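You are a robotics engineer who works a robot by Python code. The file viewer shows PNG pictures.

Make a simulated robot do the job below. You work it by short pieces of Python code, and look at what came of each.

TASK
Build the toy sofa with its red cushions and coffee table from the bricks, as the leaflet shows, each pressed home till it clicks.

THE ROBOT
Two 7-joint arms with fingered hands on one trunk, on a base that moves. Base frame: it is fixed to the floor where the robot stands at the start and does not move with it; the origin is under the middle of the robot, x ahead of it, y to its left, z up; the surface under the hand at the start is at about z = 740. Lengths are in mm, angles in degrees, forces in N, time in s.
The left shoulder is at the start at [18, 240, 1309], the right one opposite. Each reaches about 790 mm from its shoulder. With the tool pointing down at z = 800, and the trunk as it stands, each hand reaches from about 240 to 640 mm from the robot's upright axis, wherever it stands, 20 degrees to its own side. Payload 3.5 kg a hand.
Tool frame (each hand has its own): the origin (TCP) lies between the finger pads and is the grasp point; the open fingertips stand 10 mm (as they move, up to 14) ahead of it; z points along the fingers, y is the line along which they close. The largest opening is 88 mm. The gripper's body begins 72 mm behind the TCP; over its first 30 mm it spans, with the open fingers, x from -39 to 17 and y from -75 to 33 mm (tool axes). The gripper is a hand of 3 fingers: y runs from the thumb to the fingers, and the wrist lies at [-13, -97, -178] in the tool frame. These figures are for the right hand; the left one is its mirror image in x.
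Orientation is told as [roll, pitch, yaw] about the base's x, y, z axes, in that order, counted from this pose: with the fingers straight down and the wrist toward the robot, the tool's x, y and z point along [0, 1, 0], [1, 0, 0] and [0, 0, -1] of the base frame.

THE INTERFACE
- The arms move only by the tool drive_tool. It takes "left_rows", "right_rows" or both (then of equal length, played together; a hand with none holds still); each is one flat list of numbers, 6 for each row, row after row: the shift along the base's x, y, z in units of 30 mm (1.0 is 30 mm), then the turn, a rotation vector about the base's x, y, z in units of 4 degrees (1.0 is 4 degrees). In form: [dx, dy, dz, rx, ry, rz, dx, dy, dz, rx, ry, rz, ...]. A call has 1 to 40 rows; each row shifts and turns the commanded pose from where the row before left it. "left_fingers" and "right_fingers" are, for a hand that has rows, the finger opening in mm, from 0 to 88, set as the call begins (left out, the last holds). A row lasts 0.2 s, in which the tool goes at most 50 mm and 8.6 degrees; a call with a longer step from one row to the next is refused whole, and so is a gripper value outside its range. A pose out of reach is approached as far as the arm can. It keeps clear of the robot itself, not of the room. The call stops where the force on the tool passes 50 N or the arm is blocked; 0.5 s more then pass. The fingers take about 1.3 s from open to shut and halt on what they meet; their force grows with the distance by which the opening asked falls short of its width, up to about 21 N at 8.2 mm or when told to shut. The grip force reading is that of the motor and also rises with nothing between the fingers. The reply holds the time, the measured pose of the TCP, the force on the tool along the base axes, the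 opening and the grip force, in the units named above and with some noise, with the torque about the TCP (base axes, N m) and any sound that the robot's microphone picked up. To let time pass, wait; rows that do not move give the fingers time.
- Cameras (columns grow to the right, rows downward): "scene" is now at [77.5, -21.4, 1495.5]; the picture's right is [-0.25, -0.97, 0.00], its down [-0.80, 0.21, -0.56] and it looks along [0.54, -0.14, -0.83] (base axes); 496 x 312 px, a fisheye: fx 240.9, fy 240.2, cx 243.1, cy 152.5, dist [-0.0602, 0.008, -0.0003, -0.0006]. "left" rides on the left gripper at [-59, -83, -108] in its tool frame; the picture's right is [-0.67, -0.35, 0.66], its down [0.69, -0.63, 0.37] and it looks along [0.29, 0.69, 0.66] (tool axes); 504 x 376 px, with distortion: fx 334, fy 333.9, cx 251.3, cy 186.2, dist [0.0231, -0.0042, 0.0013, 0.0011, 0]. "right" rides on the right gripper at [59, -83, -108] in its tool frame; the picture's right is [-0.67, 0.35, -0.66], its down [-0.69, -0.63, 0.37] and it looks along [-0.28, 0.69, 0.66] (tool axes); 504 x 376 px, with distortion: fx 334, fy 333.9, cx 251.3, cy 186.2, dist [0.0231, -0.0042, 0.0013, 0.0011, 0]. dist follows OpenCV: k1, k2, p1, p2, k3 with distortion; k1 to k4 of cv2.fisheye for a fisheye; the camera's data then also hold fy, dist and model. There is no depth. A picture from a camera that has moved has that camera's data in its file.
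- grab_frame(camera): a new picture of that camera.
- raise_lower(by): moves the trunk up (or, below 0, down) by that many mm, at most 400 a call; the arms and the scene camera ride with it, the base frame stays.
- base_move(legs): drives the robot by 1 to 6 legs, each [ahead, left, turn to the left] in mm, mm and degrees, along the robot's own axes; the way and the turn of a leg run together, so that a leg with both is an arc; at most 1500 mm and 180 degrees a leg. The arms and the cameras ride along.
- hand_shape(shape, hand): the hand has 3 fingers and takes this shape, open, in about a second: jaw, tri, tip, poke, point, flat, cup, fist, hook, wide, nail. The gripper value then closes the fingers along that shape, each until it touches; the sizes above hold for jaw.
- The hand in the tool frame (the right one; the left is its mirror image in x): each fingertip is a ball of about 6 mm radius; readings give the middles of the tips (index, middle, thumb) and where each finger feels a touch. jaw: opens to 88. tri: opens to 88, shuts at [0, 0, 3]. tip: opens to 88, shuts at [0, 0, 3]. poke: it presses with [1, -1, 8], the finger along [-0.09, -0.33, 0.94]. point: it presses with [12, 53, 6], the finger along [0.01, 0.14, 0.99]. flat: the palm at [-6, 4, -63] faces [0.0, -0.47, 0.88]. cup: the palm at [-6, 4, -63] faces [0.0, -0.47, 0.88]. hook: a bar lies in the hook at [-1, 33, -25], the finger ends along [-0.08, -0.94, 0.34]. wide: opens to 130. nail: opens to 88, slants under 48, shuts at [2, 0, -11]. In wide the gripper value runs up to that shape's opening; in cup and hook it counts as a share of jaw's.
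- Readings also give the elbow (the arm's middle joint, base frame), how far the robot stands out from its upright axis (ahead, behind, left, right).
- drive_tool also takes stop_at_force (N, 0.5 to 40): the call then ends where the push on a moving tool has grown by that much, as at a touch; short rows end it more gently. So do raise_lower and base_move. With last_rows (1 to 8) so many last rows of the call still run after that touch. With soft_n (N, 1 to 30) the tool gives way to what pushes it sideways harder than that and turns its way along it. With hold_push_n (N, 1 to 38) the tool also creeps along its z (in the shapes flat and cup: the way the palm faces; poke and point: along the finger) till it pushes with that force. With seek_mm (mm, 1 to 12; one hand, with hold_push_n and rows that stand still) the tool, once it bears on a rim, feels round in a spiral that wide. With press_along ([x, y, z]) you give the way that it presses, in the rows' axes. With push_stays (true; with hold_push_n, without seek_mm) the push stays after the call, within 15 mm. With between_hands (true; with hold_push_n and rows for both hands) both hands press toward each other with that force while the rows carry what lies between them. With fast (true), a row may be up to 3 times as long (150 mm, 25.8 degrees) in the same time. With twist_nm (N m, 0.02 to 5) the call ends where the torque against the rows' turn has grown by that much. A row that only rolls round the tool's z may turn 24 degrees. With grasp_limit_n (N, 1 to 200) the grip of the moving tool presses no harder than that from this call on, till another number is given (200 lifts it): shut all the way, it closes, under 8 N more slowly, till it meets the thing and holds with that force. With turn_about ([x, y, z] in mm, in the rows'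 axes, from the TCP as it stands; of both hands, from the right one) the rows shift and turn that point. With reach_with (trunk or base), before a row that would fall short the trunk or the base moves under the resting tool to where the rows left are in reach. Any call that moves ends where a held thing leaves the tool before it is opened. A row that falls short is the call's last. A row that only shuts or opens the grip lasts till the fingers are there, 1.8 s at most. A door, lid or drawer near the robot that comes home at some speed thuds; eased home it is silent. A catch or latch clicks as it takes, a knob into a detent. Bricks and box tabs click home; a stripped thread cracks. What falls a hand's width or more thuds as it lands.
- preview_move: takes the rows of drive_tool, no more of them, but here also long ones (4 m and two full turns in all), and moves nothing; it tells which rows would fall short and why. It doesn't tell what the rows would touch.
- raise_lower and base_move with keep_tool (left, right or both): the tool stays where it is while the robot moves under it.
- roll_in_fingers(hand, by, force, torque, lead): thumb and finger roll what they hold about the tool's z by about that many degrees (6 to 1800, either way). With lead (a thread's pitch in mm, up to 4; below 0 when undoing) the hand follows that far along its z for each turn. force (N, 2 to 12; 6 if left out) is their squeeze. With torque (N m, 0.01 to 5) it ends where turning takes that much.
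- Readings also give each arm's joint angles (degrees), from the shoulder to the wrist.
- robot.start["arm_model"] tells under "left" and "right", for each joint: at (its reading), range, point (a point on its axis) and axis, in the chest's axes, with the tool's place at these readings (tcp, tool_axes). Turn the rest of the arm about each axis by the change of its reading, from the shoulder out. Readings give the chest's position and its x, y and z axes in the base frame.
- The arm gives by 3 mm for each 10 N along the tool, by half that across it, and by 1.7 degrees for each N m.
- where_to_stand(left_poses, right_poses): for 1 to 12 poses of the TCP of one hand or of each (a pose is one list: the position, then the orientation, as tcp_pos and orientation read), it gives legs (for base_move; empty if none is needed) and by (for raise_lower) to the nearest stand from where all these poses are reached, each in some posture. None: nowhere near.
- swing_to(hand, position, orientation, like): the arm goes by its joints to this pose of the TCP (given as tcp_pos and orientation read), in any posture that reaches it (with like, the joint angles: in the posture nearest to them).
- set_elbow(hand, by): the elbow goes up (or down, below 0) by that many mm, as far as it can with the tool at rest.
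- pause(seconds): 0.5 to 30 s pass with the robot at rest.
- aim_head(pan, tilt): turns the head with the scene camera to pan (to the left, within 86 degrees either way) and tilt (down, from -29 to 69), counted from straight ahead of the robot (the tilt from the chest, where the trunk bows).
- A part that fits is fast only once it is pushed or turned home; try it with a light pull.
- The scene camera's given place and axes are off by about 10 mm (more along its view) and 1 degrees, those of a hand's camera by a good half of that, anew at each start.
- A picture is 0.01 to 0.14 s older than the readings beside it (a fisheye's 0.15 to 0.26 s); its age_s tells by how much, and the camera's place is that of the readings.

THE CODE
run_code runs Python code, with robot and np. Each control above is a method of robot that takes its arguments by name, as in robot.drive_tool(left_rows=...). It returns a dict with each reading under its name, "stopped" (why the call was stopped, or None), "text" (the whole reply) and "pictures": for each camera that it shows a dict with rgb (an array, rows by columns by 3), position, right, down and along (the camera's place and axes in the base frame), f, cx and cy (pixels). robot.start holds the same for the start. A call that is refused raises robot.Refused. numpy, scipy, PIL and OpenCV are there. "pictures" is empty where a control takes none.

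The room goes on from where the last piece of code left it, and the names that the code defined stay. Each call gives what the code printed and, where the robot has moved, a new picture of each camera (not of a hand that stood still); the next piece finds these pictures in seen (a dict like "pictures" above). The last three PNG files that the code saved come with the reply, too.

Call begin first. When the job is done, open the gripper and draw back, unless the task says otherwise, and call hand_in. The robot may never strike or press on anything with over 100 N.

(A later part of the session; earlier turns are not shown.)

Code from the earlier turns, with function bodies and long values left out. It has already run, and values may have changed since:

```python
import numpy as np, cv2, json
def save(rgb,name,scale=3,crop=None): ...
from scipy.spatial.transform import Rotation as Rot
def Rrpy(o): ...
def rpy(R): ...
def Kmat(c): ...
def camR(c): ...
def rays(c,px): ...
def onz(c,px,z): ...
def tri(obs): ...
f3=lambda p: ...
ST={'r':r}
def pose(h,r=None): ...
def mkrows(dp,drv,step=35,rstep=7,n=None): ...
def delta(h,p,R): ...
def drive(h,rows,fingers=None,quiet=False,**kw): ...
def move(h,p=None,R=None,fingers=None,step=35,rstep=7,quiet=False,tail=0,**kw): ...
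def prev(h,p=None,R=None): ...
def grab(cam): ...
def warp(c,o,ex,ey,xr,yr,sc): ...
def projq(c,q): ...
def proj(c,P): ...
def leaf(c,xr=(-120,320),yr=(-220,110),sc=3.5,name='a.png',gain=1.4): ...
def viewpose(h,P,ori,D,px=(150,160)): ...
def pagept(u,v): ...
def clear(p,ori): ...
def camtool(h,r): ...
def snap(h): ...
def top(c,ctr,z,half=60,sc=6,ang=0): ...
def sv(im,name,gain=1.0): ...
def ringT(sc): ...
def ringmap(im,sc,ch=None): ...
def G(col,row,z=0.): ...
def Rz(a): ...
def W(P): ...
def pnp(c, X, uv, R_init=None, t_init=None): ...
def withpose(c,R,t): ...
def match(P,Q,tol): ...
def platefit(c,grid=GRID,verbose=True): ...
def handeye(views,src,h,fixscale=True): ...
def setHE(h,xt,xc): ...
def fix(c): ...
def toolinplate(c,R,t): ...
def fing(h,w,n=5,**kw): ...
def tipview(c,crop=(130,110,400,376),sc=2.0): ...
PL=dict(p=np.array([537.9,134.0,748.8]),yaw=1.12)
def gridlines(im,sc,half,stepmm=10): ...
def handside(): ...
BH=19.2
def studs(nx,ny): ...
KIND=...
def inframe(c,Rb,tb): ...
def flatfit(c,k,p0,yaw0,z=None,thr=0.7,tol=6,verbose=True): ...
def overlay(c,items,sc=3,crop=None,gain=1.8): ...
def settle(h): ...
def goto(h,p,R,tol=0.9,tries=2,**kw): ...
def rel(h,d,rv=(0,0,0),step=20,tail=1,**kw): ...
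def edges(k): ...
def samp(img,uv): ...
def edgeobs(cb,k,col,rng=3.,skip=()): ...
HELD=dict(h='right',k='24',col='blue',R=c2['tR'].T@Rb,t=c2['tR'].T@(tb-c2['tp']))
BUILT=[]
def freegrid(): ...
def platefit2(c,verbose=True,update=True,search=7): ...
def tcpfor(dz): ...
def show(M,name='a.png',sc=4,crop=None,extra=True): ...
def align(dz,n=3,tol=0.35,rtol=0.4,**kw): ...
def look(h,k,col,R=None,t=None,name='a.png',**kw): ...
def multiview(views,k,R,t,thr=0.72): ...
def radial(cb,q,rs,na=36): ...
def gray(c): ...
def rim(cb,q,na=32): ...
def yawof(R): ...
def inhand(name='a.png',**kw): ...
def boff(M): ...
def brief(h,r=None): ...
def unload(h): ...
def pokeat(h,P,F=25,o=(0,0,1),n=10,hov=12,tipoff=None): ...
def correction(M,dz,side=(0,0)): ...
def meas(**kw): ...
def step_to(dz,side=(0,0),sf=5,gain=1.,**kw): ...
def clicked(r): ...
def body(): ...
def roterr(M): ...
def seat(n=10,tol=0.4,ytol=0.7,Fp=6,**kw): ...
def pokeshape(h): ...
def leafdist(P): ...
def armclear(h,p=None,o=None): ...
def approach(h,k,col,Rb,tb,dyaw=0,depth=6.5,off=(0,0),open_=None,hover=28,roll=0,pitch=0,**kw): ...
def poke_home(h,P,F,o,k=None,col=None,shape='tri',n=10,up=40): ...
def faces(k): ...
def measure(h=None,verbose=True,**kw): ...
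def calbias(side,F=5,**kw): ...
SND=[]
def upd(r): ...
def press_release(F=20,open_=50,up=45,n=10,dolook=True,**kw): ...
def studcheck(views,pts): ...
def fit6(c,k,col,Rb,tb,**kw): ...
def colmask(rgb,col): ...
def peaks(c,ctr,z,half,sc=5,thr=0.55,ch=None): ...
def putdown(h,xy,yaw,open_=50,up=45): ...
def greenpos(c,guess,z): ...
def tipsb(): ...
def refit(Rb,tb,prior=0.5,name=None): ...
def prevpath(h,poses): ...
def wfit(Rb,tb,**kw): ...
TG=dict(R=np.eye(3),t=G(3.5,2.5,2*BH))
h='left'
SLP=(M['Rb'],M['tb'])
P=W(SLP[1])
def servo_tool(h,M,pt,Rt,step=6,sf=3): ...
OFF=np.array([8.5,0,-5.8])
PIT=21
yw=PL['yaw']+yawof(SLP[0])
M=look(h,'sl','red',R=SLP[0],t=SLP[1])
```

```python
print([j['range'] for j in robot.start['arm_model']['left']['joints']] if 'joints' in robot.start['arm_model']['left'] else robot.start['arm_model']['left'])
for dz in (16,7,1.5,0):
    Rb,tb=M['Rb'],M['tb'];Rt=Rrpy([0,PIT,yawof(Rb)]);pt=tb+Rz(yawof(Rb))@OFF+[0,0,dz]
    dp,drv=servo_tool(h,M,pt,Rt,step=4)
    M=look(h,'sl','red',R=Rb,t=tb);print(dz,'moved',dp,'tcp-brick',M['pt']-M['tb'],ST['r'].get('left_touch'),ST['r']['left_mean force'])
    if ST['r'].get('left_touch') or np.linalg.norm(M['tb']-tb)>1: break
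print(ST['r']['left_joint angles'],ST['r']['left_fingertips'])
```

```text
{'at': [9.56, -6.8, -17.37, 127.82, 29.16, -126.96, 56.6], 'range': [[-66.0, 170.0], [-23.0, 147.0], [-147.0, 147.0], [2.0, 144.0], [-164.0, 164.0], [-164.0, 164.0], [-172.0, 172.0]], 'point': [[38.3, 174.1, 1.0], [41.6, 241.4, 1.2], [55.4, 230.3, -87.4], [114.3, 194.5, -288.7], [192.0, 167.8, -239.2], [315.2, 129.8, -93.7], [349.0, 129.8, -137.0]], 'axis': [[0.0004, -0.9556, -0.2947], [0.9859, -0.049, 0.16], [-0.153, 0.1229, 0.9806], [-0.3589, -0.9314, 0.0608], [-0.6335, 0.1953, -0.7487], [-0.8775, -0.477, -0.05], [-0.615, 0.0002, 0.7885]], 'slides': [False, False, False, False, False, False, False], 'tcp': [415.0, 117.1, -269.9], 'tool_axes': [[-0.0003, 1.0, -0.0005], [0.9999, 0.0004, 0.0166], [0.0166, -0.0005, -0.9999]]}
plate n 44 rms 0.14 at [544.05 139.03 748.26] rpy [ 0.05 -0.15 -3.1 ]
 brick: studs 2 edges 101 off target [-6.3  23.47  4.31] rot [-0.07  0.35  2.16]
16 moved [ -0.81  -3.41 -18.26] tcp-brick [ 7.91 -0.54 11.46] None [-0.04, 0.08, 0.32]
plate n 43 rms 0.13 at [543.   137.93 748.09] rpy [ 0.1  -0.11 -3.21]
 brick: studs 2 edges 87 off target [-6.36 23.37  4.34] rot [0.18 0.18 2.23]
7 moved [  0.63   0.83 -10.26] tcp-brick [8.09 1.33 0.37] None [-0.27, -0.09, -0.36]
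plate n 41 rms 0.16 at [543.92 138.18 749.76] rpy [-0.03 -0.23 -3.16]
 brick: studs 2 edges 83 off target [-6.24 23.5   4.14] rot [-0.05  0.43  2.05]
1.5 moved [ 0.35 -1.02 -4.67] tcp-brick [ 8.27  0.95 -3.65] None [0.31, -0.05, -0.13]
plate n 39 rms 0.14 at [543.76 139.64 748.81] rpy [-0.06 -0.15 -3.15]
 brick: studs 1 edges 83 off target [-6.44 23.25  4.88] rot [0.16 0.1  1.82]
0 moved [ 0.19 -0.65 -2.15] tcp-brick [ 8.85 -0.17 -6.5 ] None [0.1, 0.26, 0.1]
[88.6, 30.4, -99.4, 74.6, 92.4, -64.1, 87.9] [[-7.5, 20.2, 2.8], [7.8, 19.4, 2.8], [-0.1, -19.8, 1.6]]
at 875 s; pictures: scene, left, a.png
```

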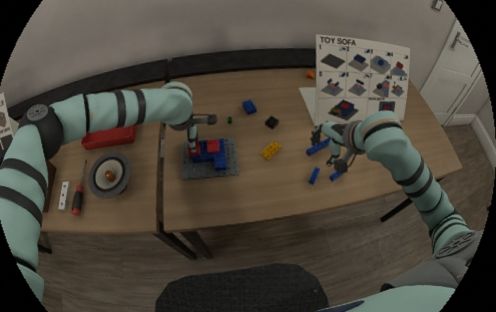

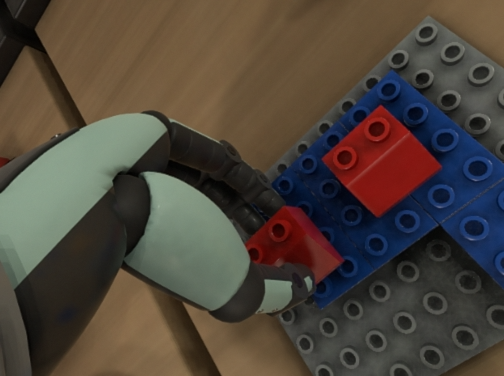

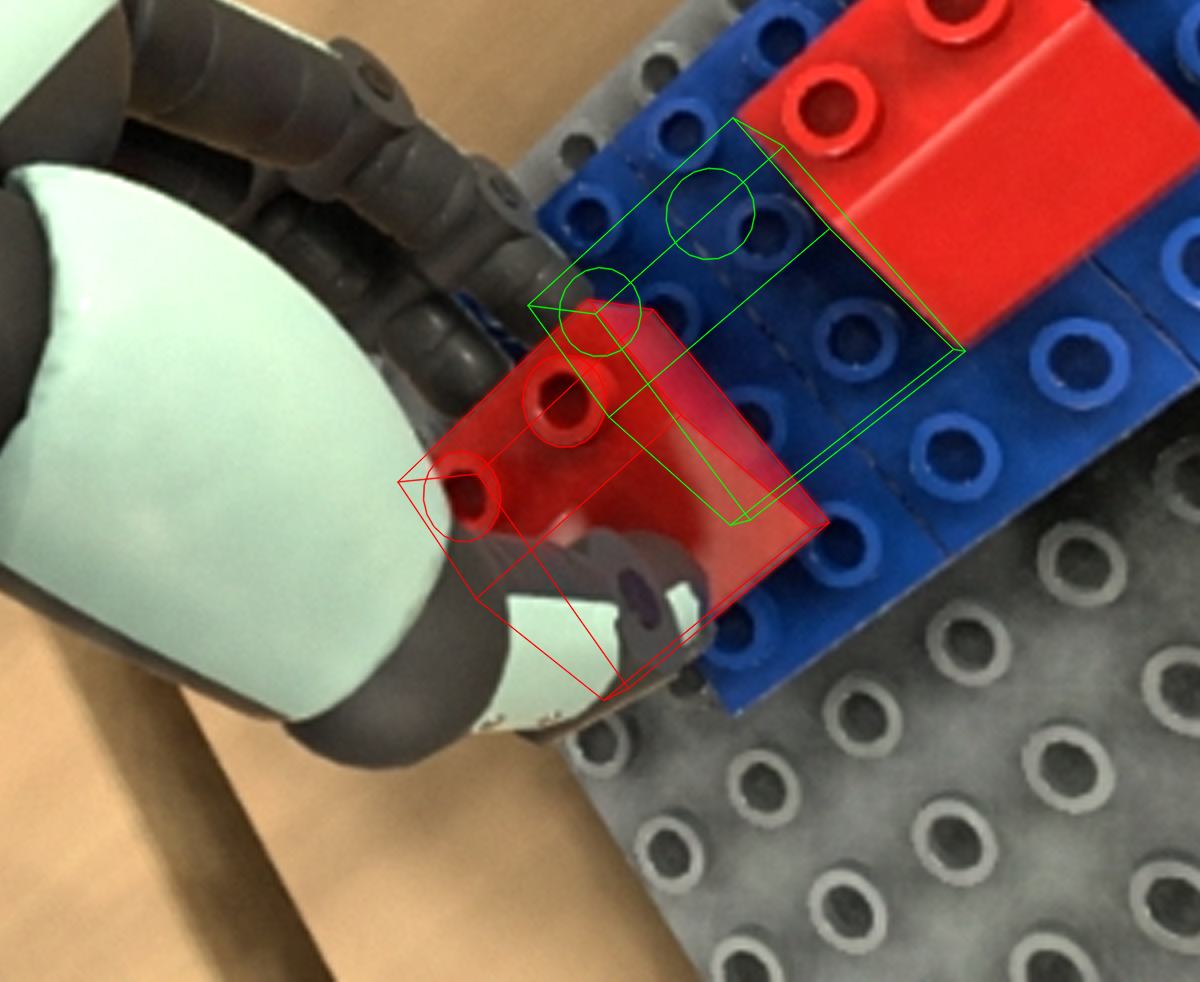

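```python
Rb0,tb0=M['Rb'],M['tb']
r=fing(h,0,8,grasp_limit_n=4);brief(h);print(r.get('left_touch'),r['left_fingertips'])
M=look(h,'sl','red',R=Rb0,t=tb0)
HELD.update(h=h,k='sl',col='red',R=M['Rt'].T@M['Rb'],t=M['Rt'].T@(M['tb']-M['pt']));ST['bias']=0;tipsb();brief(h)
```

```text
left t 877.0 pos [564.3, 177.7, 786.1] ori [0.1, 20.7, -0.9] F [0.23, -0.03, 0.61] T [-0.02, -0.01, 0.0] w 17.3 gf 4.3
[[-7.1, 10.0, 4.8], [7.8, 10.4, 4.9], [-0.2, -11.4, 4.7]] [[-7.6, 14.0, 3.2], [7.5, 14.3, 3.3], [0.5, -16.0, 2.1]]
plate n 39 rms 0.15 at [543.76 139.64 748.84] rpy [-0.04 -0.17 -3.16]
 brick: studs 1 edges 93 off target [-7.41 23.29  4.98] rot [0.17 0.23 1.05]
tips in brick frame [[22.1, -7.7, 9.4], [22.0, 7.4, 9.2], [-5.8, -0.2, 21.0]]
left t 877.5 pos [564.3, 177.7, 786.1] ori [0.1, 20.7, -0.9] F [0.54, 0.24, 1.55] T [0.03, -0.01, 0.0] w 17.3 gf 3.9
at 878 s; pictures: scene, left, a.png
```

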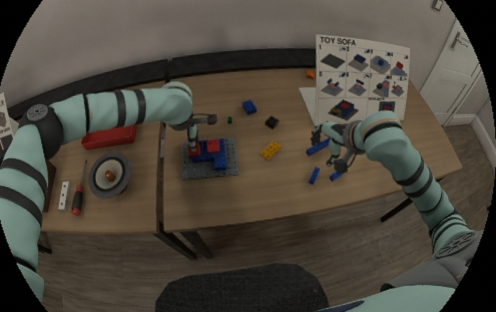

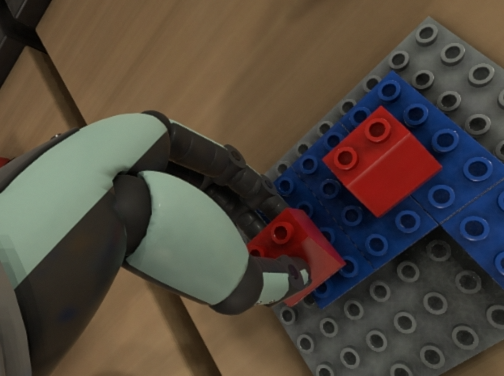

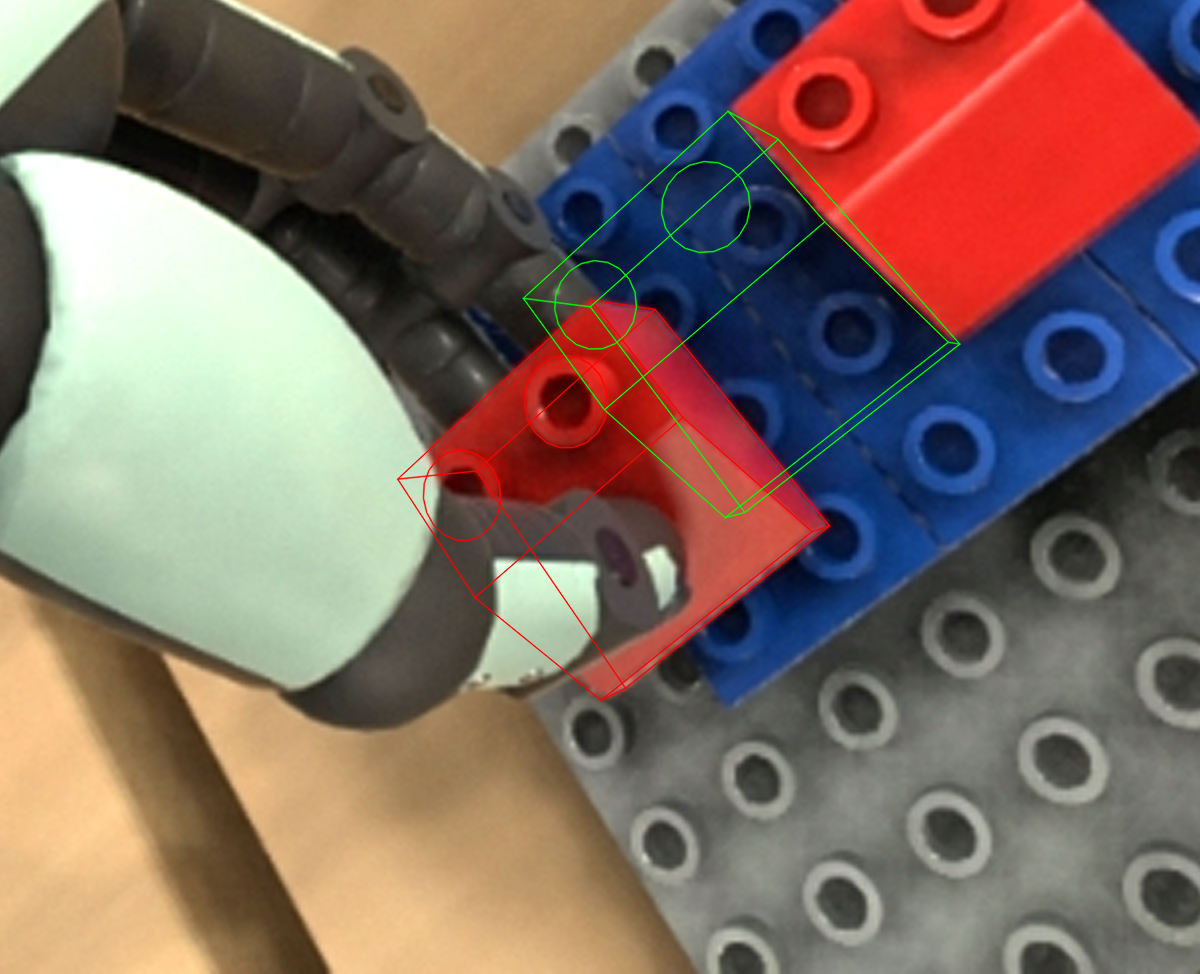

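```python
ST['bias']=0.7
M=meas()
dp,drv=correction(M,4.3,(-1.5,3));print(dp,drv)
rows=mkrows([0,0,1.8],[0,0,0])+mkrows([dp[0],dp[1],0],[0,0,drv[2]],step=5)+[0]*6
drive(h,rows);M=meas();show(M)
```

```text
n39 s1 e91 bottom [-7.37 23.64  4.32] rot [0.16 0.19 0.97] tool [  0.6  -11.46  -2.18] F [0.78, 0.22, 1.78] plate [543.75 139.64] -3.16
[  4.65 -21.04   0.01] [-0.17 -0.19 -0.97]
left t 879.6 pos [568.8, 155.6, 786.8] ori [-0.3, 21.1, -2.0] F [-0.4, -0.4, 0.1] T [-0.02, 0.0, 0.06] w 16.5 gf 4.2
  n39 s1 e74 bottom [-2.29  4.53  4.31] rot [ 0.26 -0.13  0.38] tool [  0.55 -11.56  -1.1 ] F [-0.34, -0.21, 0.51] plate [543.97 137.95] -3.16
at 880 s; pictures: scene, left, a.png
```

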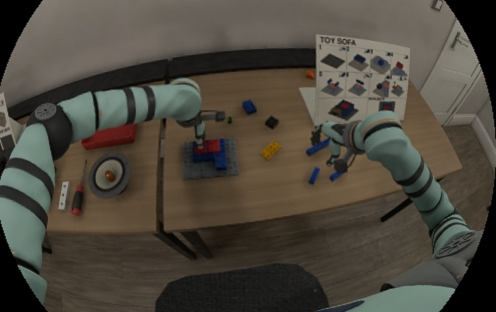

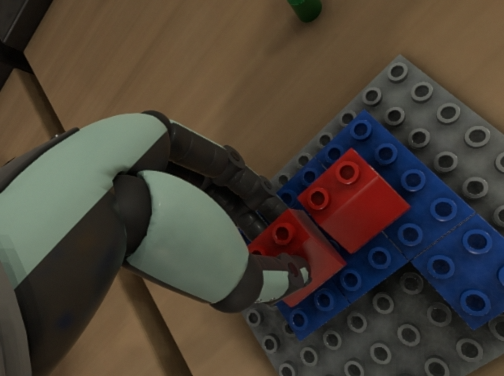

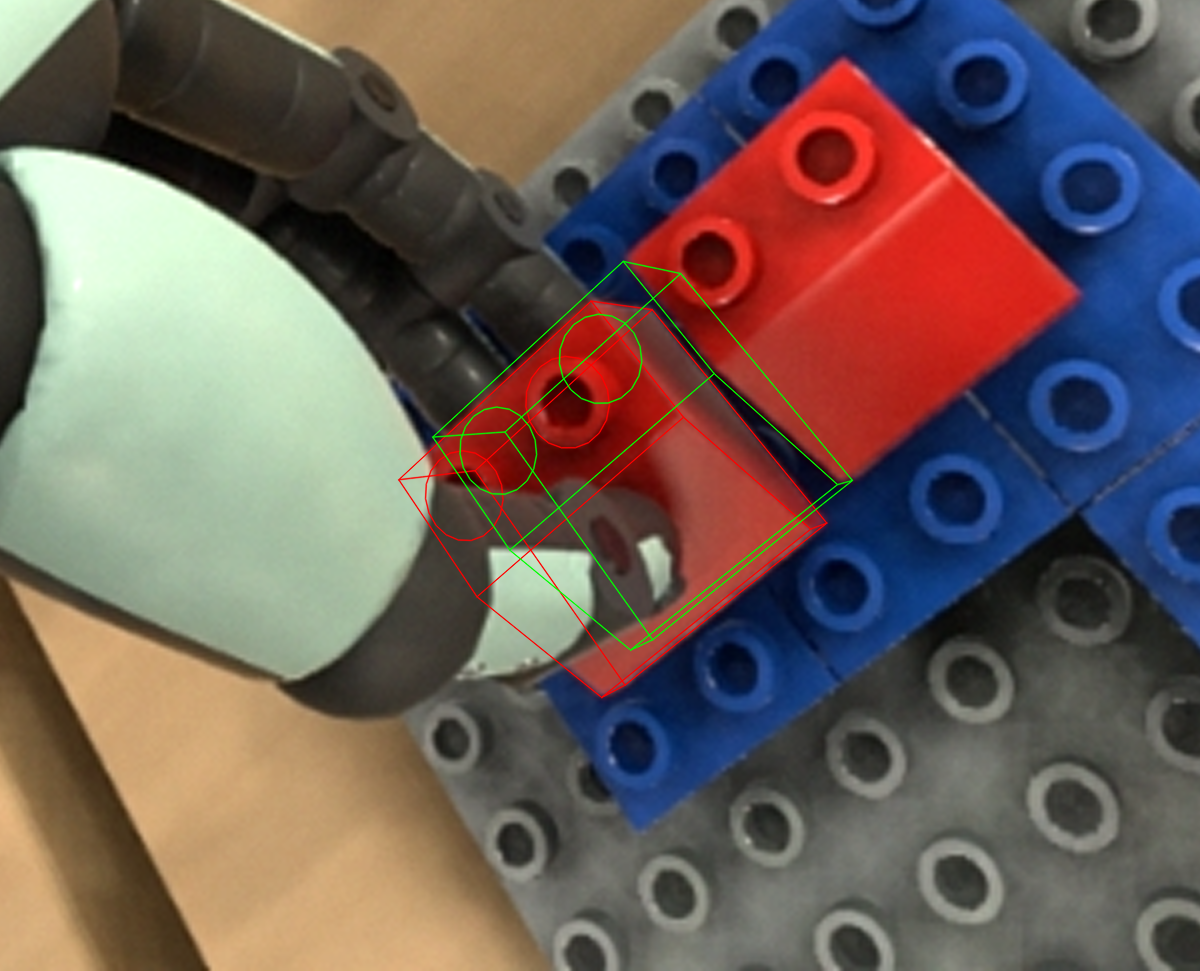

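```python
for i in range(7):
    b=boff(M);e=roterr(M)
    if (np.hypot(*b[:2])<0.35 and abs(e[2])<0.8) or b[2]<3.6: break
    d=Rz(PL['yaw'])@np.array([-b[0],-b[1],0])*0.8
    d[2]=0.25*max(0,ST['r'][h+'_mean force'][2]-1.2)
    drive(h,mkrows(d,[0,0,-e[2]*0.7],step=2)+[0]*6,quiet=True);M=meas()
show(M);brief(h)
```

```text
n38 s1 e69 bottom [-0.25  0.63  4.51] rot [-0.57 -1.21  0.85] tool [  0.36 -11.89  -0.96] F [-0.61, -0.1, -0.17] plate [543.39 137.34] -3.18
  n38 s1 e68 bottom [-0.02 -0.19  4.12] rot [-1.53 -0.23 -0.33] tool [  0.9  -11.57  -0.96] F [0.11, -0.82, 0.5] plate [543.89 136.15] -3.22
left t 882.6 pos [570.8, 150.0, 787.8] ori [-0.2, 20.7, -3.0] F [0.11, -0.82, 0.5] T [-0.01, 0.02, 0.0] w 17.2 gf 3.9
at 883 s; pictures: scene, left, a.png
```

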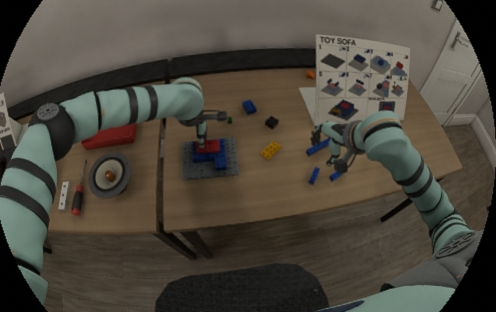

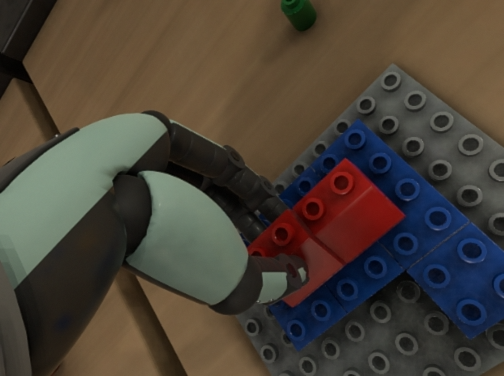

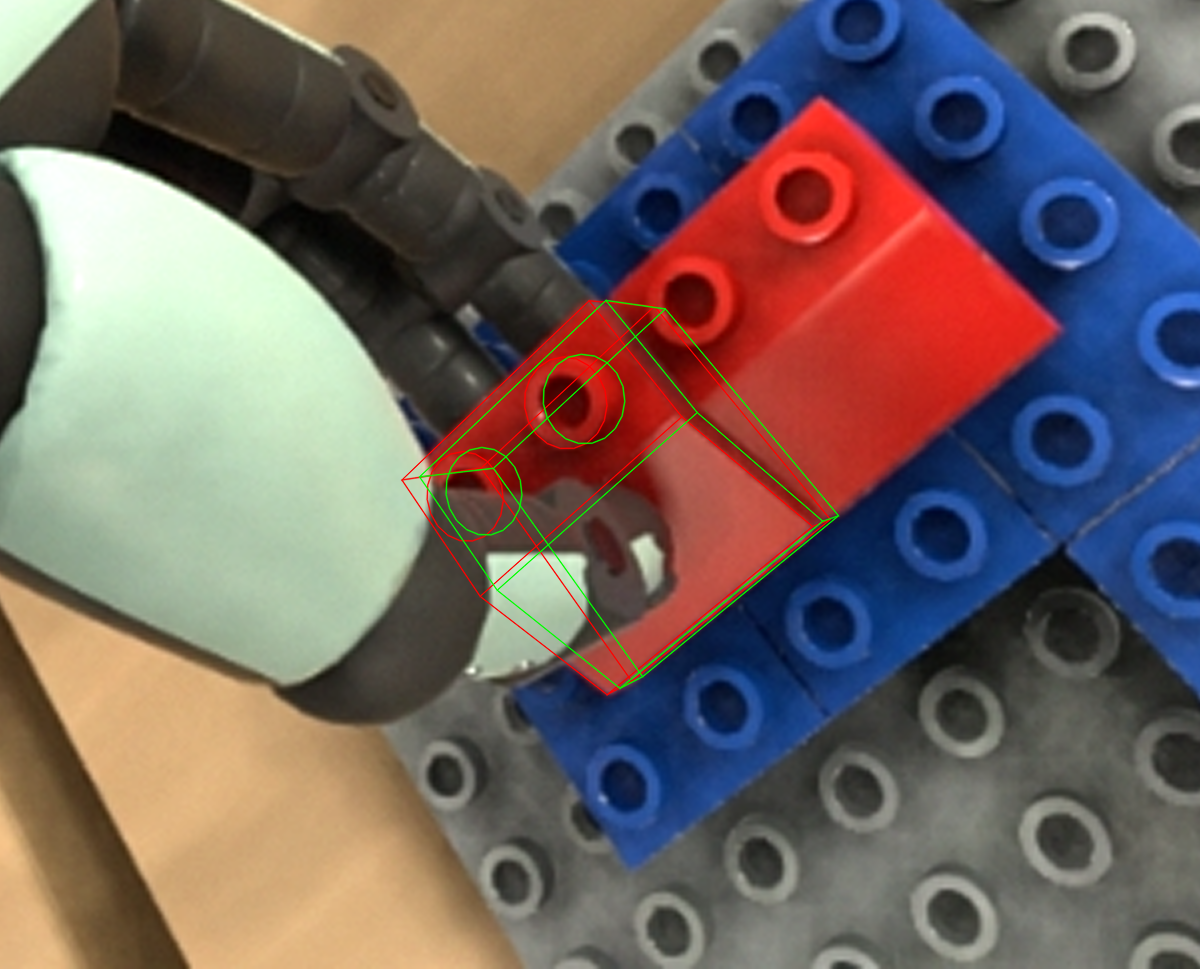

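```python
drive(h,[0]*6*6,hold_push_n=3.5,quiet=True,press_along=[0,0,-1]);M=meas();brief(h)
r=fing(h,26,5,grasp_limit_n=200)
rel(h,(0,0,8),step=2,quiet=True);M=look(h,'sl','red',t=TG['t']+[0,0,3.8],name=None)
rel(h,(0,0,25),step=8,quiet=True);M=look(h,'sl','red',t=TG['t']+[0,0,3.8]);V1=M['cp']
```

```text
n38 s1 e72 bottom [0.02 0.03 3.37] rot [-0.69  0.28 -0.19] tool [  1.14 -11.44  -1.37] F [0.84, -0.35, 3.11] plate [543.67 137.91] -3.26
left t 884.5 pos [570.6, 151.4, 786.0] ori [-0.2, 20.7, -3.0] F [0.84, -0.35, 3.11] T [0.01, 0.02, 0.01] w 17.5 gf 4.3
plate n 39 rms 0.11 at [542.17 137.34 749.32] rpy [-0.03 -0.23 -3.12]
 brick: studs 2 edges 63 off target [0.31 0.33 3.29] rot [-1.26  0.79 -0.23]
plate n 47 rms 0.11 at [543.9  138.19 748.71] rpy [-0.   -0.16 -3.14]
 brick: studs 2 edges 84 off target [0.11 0.27 3.45] rot [-0.28  0.36  0.15]
at 890 s; pictures: scene, left, a.png
```

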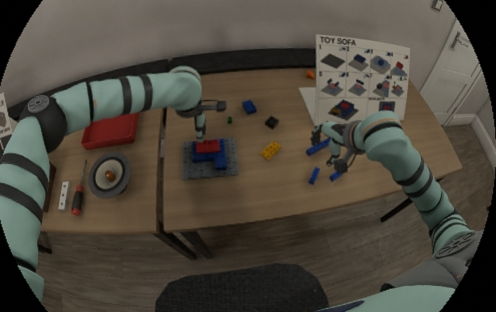

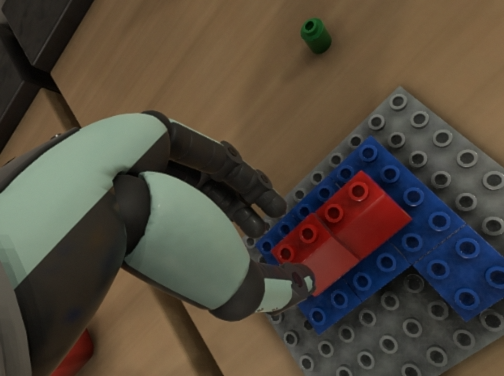

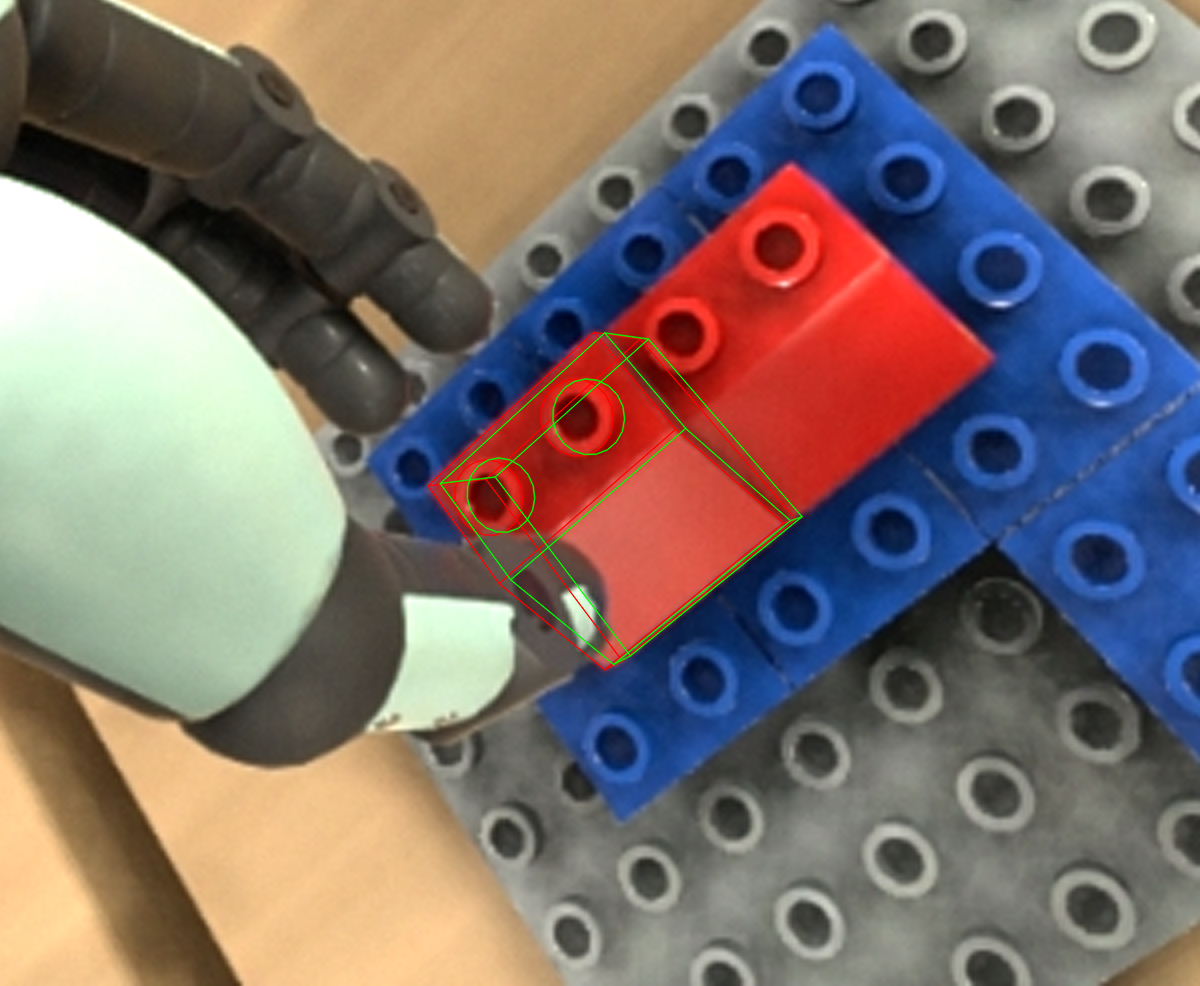

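```python
P=W(TG['t']+[4,0,-2.5])
move(h,P+[0,0,55],[0,0,-80],quiet=True,tail=2)
M=look(h,'sl','red',t=TG['t']+[0,0,3.5],name=None)
P=W(TG['t']+[4,0,-2.5]);n0=len(SND)
M=poke_home(h,P,22,(0,0,-80),'sl','red');print(SND[n0:])
```

```text
plate n 44 rms 0.11 at [544.9  138.52 748.26] rpy [-0.    0.09 -3.39]
 brick: studs 2 edges 124 off target [-0.16  0.52  3.75] rot [-0.94 -0.13 -0.08]
tip [-2.5, -0.5, 2.4]
   >> stopped in row 6 (left hand): the force on the tool changed by as much as was asked; the commanded pose now lies on the row's line, as far along as the tool got
left t 901.5 pos [568.9, 154.6, 797.0] ori [-0.4, -0.3, -80.1] F [-0.6, 0.3, 0.2] T [0.0, 0.01, -0.01] w 0.0 gf 0.1
touch at dz 4.439455316591534 [[-0.1, -0.7, 6.5], None, None]
   >> heard: click
left t 904.0 pos [569.0, 149.6, 792.4] ori [-0.1, -0.5, -79.9] F [0.55, -2.13, 17.84] T [0.05, 0.09, 0.01] w 0.0 gf 0.0
[-2.0, -4.7, 1.2] [[-4.2, -2.7, 6.8], None, None]
plate n 40 rms 0.11 at [544.92 142.54 748.03] rpy [ 0.08  0.17 -2.85]
 brick: studs 2 edges 123 off target [-0.22  0.16  0.38] rot [-0.25 -0.64 -0.09]
[(904.0, 'heard: click')]
at 909 s; pictures: scene, left, a.png
```

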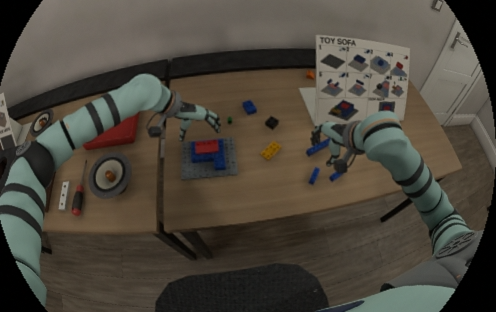

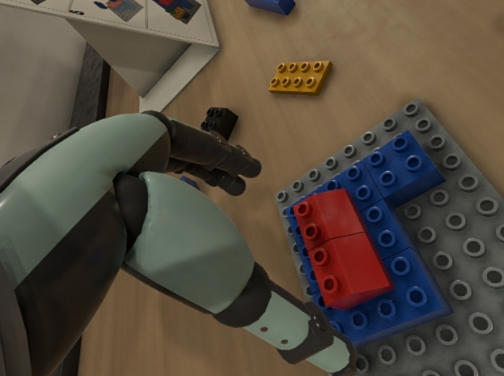

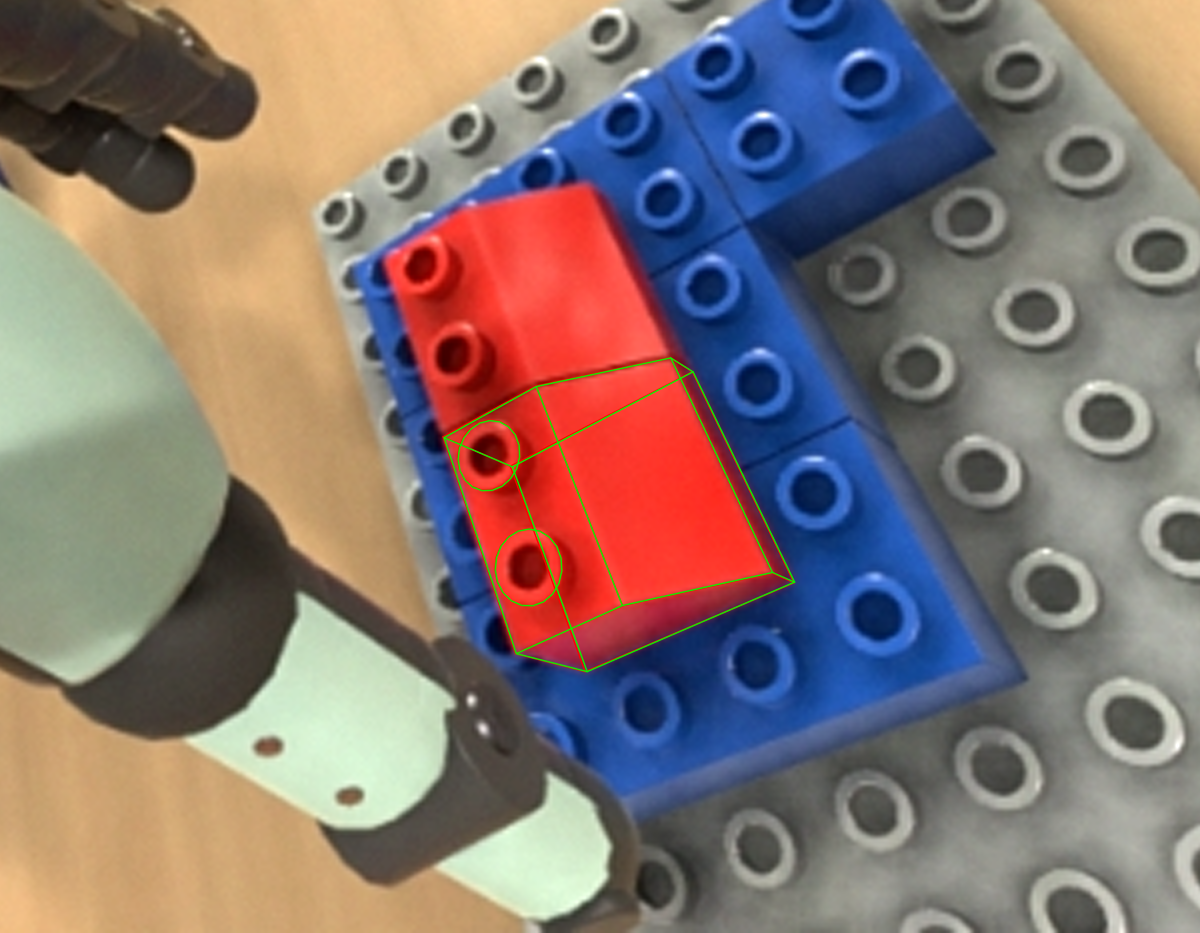

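```python
BUILT.append(('sl','red',TG['R'],TG['t']))
move('left',[580,200,900],[0,0,-60],quiet=True);move('left',[600,340,920],[0,0,-20],quiet=True);body()
h='right'
upd(robot.hand_shape(shape='tip',hand=h));r=upd(robot.pause(seconds=1.0));print(r['right_fingertips'])
PA=W(G(7,3,2*BH));PB=W(G(2,3,2*BH));print(PA,PB)
prevpath(h,[([433,-146,810],[0,0,-40]),([433,-146,754],[0,0,-40]),([433,-146,840],[0,0,-40]),(PA+[0,0,45],[0,0,-3]),(PA+[0,0,-8],[0,0,-3])])
prevpath(h,[([420,-218,810],[0,0,-70]),([420,-218,754],[0,0,-70]),([420,-218,840],[0,0,-70]),(PB+[0,0,45],[0,0,-3]),(PB+[0,0,-8],[0,0,-3])])
prevpath(h,[([420,-218,810],[0,0,110]),([420,-218,754],[0,0,110]),([420,-218,840],[0,0,110]),(PB+[0,0,45],[0,0,-3]),(PB+[0,0,-8],[0,0,-3])])
print(KIND['13'],KIND['16'],KIND['p24'],KIND['11'])
```

```text
base [18.4, 117.4, -0.2] chest [34.7, 121.1, 1152.3] pitch 7.9 elbows [302.8, 575.5, 1171.9] [141.9, -342.7, 957.6] [-230.0, 225.0] None
[[0.0, 49.2, 2.1], [-8.0, -2.6, -39.4], [0.2, -49.7, 1.1]]
[550.93 102.19 786.43] [554.9  182.09 786.43]
20 every row is in reach
27 every row is in reach
34 every row is in reach
{'S': array([[-16.,   0.,   0.],
       [  0.,   0.,   0.],
       [ 16.,   0.,   0.]]), 'L': 47.4, 'Wd': 15.45, 'H': 19.05} {'S': array([[-40.,   0.,   0.],
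       [-24.,   0.,   0.],
       [ -8.,   0.,   0.],
       [  8.,   0.,   0.],
       [ 24.,   0.,   0.],
       [ 40.,   0.,   0.]]), 'L': 95.4, 'Wd': 15.45, 'H': 19.05} {'S': array([[-24.,  -8.,   0.],
       [-24.,   8.,   0.],
       [ -8.,  -8.,   0.],
       [ -8.,   8.,   0.],
       [  8.,  -8.,   0.],
       [  8.,   8.,   0.],
       [ 24.,  -8.,   0.],
       [ 24.,   8.,   0.]]), 'L': 63.4, 'Wd': 31.45, 'H': 6.3} {'S': array([[0., 0., 0.]]), 'L': 15.4, 'Wd': 15.45, 'H': 19.05}
at 915 s; pictures: scene, right, left
```

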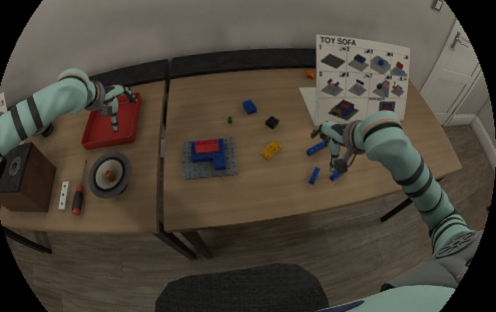

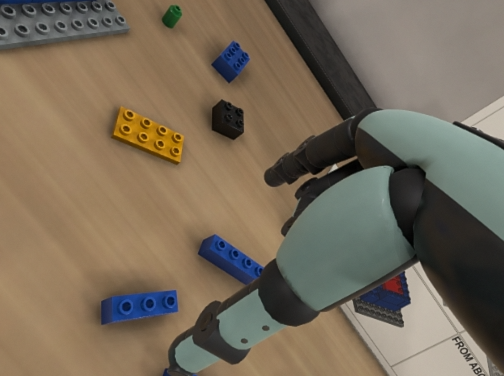

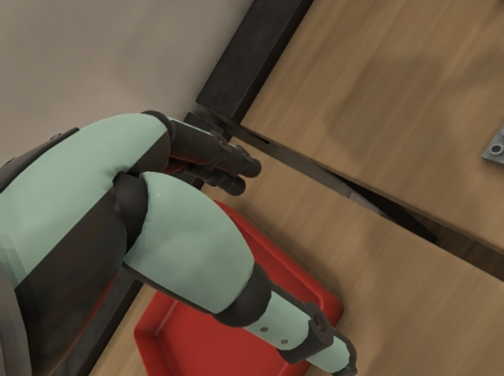

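```python
move(h,[433,-146,830],[0,0,-40],quiet=True,fingers=62,tail=2)
c=fix(snap(h));print(flatfit(c,'13',np.array([433,-146,761.3]),-40))
```

```text
13 n 3 at [ 430.77 -144.84] yaw -39.32 scale 1.0052 rms 0.01
(array([ 430.77, -144.84,  761.25]), np.float64(-39.31641693735072))
at 920 s; pictures: scene, right
```

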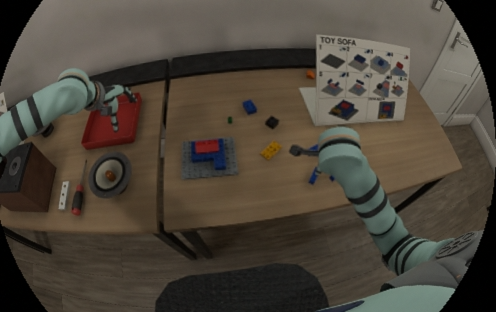

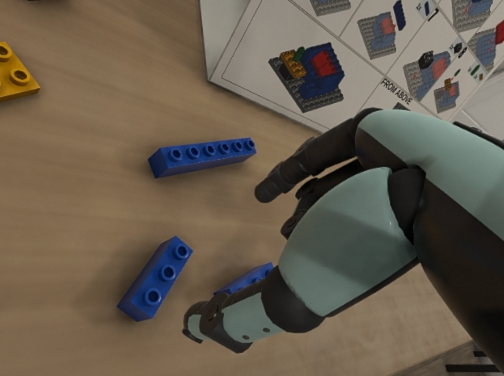

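```python
Rb,tb=fit6(c,'13','blue',Rz(-40),np.array([433,-146,761.3]),prior=0.5)
sv(overlay(c,[('13',Rb,tb,(255,0,0))],3),'a.png')
```

```text
fit 13 studs 3 edge pts 126 at [ 430.64 -144.37  762.05] rpy [  0.12  -0.02 -39.35]
at 920 s; pictures: a.png
```

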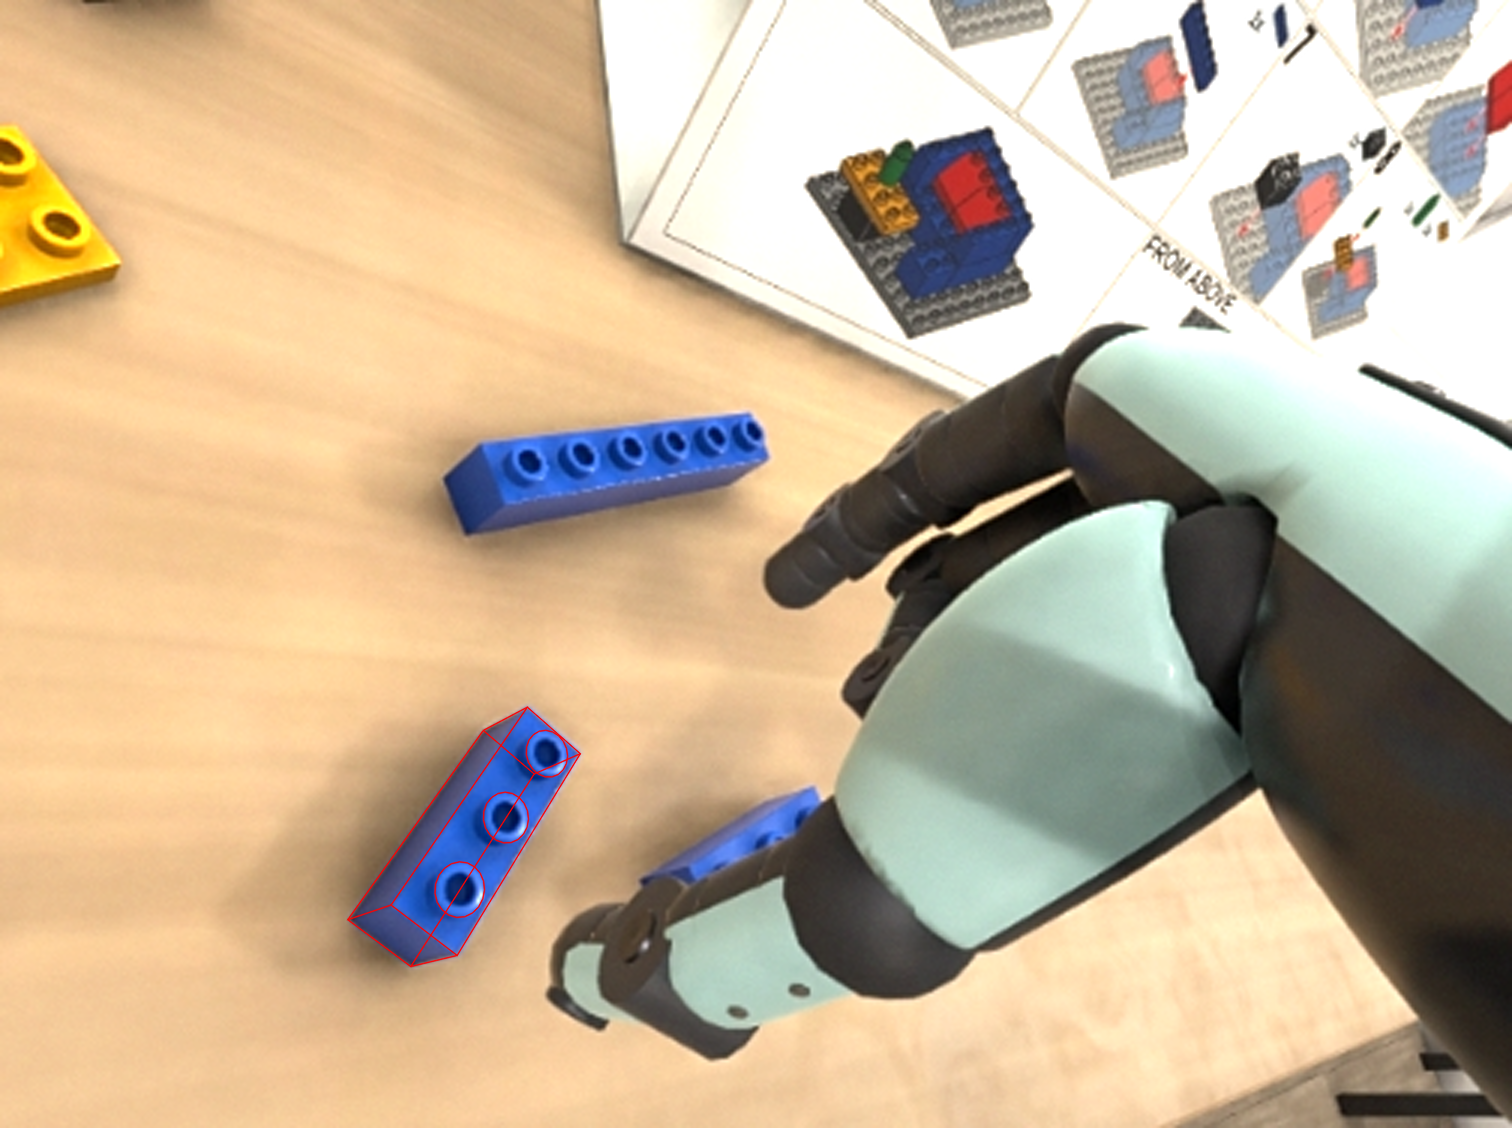

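```python
c,Rb,tb=approach(h,'13','blue',Rb,tb,dyaw=0,depth=6.2,open_=62)
fing(h,0,8,grasp_limit_n=200);brief(h)
rel(h,(0,0,12),step=6)
inhand();tipsb()
```

```text
fit 13 studs 3 edge pts 118 at [ 431.4  -145.22  763.19] rpy [  0.1   -0.07 -39.29]
fit 13 studs 3 edge pts 103 at [ 431.62 -145.78  761.42] rpy [  0.14   0.11 -39.2 ]
fit 13 studs 3 edge pts 110 at [ 430.57 -145.9   762.5 ] rpy [  0.07  -0.28 -39.23]
fit 13 studs 2 edge pts 116 at [ 431.35 -144.13  762.75] rpy [  0.09  -0.23 -39.18]
in tool [-0.04  0.19 -5.45]
right t 929.7 pos [431.2, -144.0, 757.3] ori [-0.3, 0.0, -38.9] F [0.2, -0.13, 0.06] T [0.0, 0.01, -0.02] w 36.6 gf 20.9
right t 930.6 pos [432.2, -145.0, 769.9] ori [-0.3, 0.0, -38.9] F [0.2, 0.4, -0.2] T [0.0, 0.04, 0.01] w 36.1 gf 20.5
fit 13 studs 3 edge pts 102 at [ 430.03 -144.57  775.01] rpy [ -0.82  -0.21 -40.03]
in tool [-0.99 -1.88 -5.21] tips [[-1.2, 24.1, 2.4], [-6.9, -1.6, -49.0], [-1.1, -29.4, 3.4]] touch [[-1.7, 21.5, 2.5], None, [-0.9, -26.0, 2.8]]
tips in brick frame [[26.0, 0.4, 15.8], [0.6, -6.3, 67.2], [-27.5, -0.6, 14.9]]
at 931 s; pictures: scene, right, a.png
```

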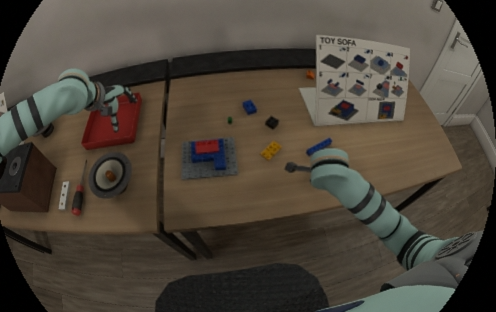

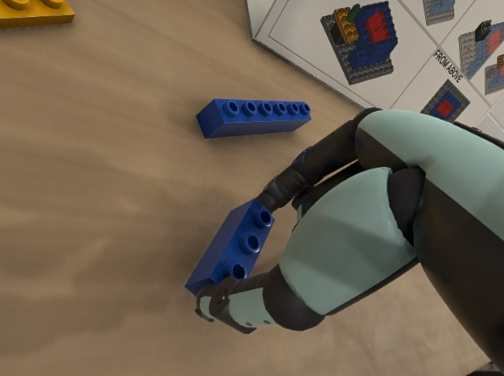

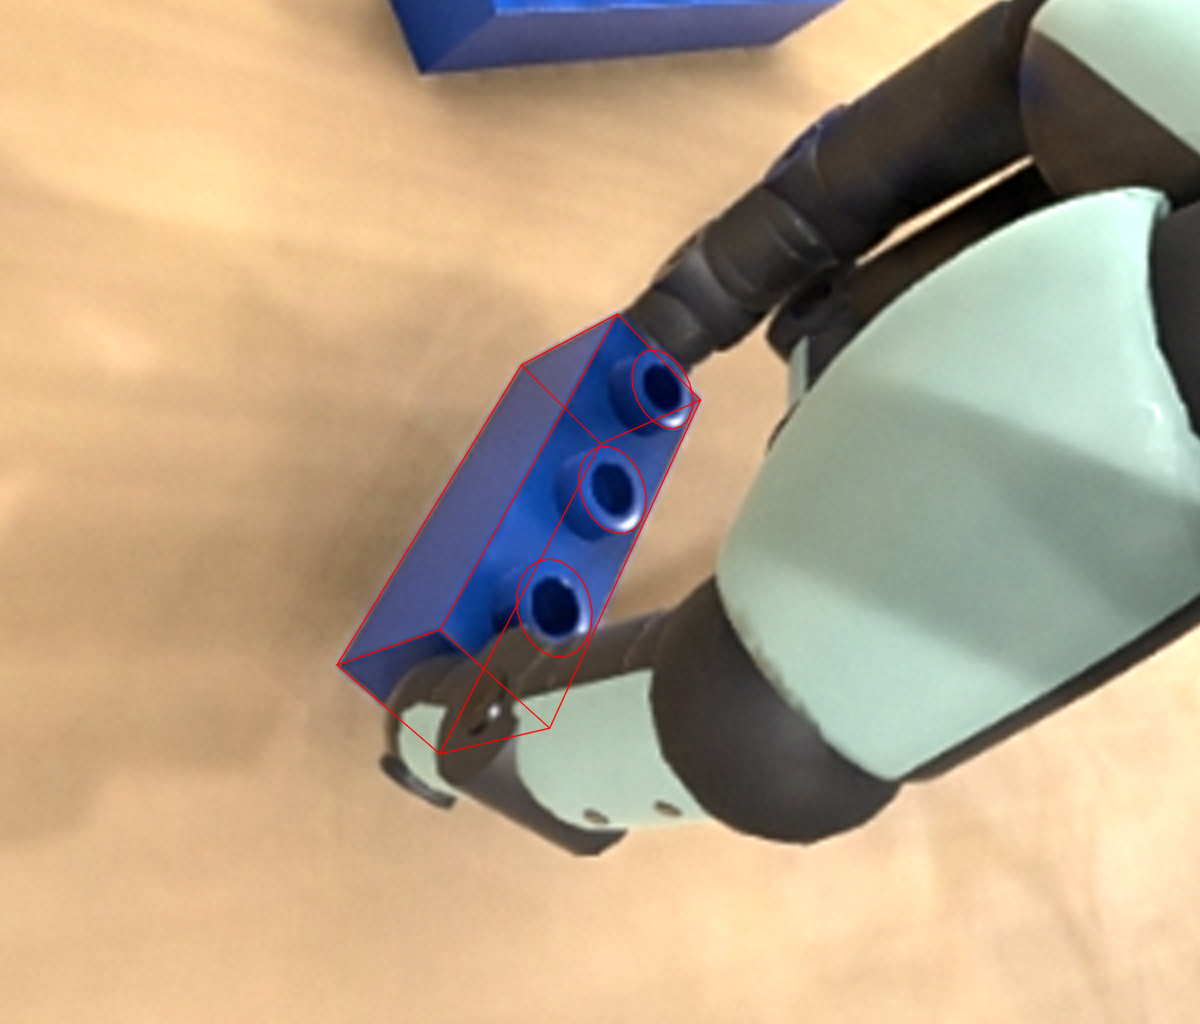

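```python
TG=dict(R=np.eye(3),t=G(2,3,2*BH));ST['bias']=0
p,Rt=tcpfor(42)
move(h,[435,-140,835],[0,0,-35],quiet=True)
goto(h,p+[0,3,0],Rt);print(ST['r']['right_joint angles'])
M=measure(h);side=(0,3)
M=step_to(28,side);show(M)
```

```text
[57.4, 4.9, -49.0, 78.9, 41.3, -105.0, 97.2]
plate n 27 rms 0.11 at [545.68 140.89 750.22] rpy [-0.09  0.19 -2.84]
 held: studs 3 edges 78 in tool [-1.02 -1.76 -5.14] | off target [-2.59  4.13 41.02] rot [-0.42  0.12  1.08]
  n24 s3 e73 bottom [ 1.07  2.5  27.62] rot [0.02 0.1  0.25] tool [-1.13 -1.68 -4.95] F [-0.05, -0.29, 0.1] plate [545.15 140.51] -2.73
at 939 s; pictures: scene, right, a.png
```

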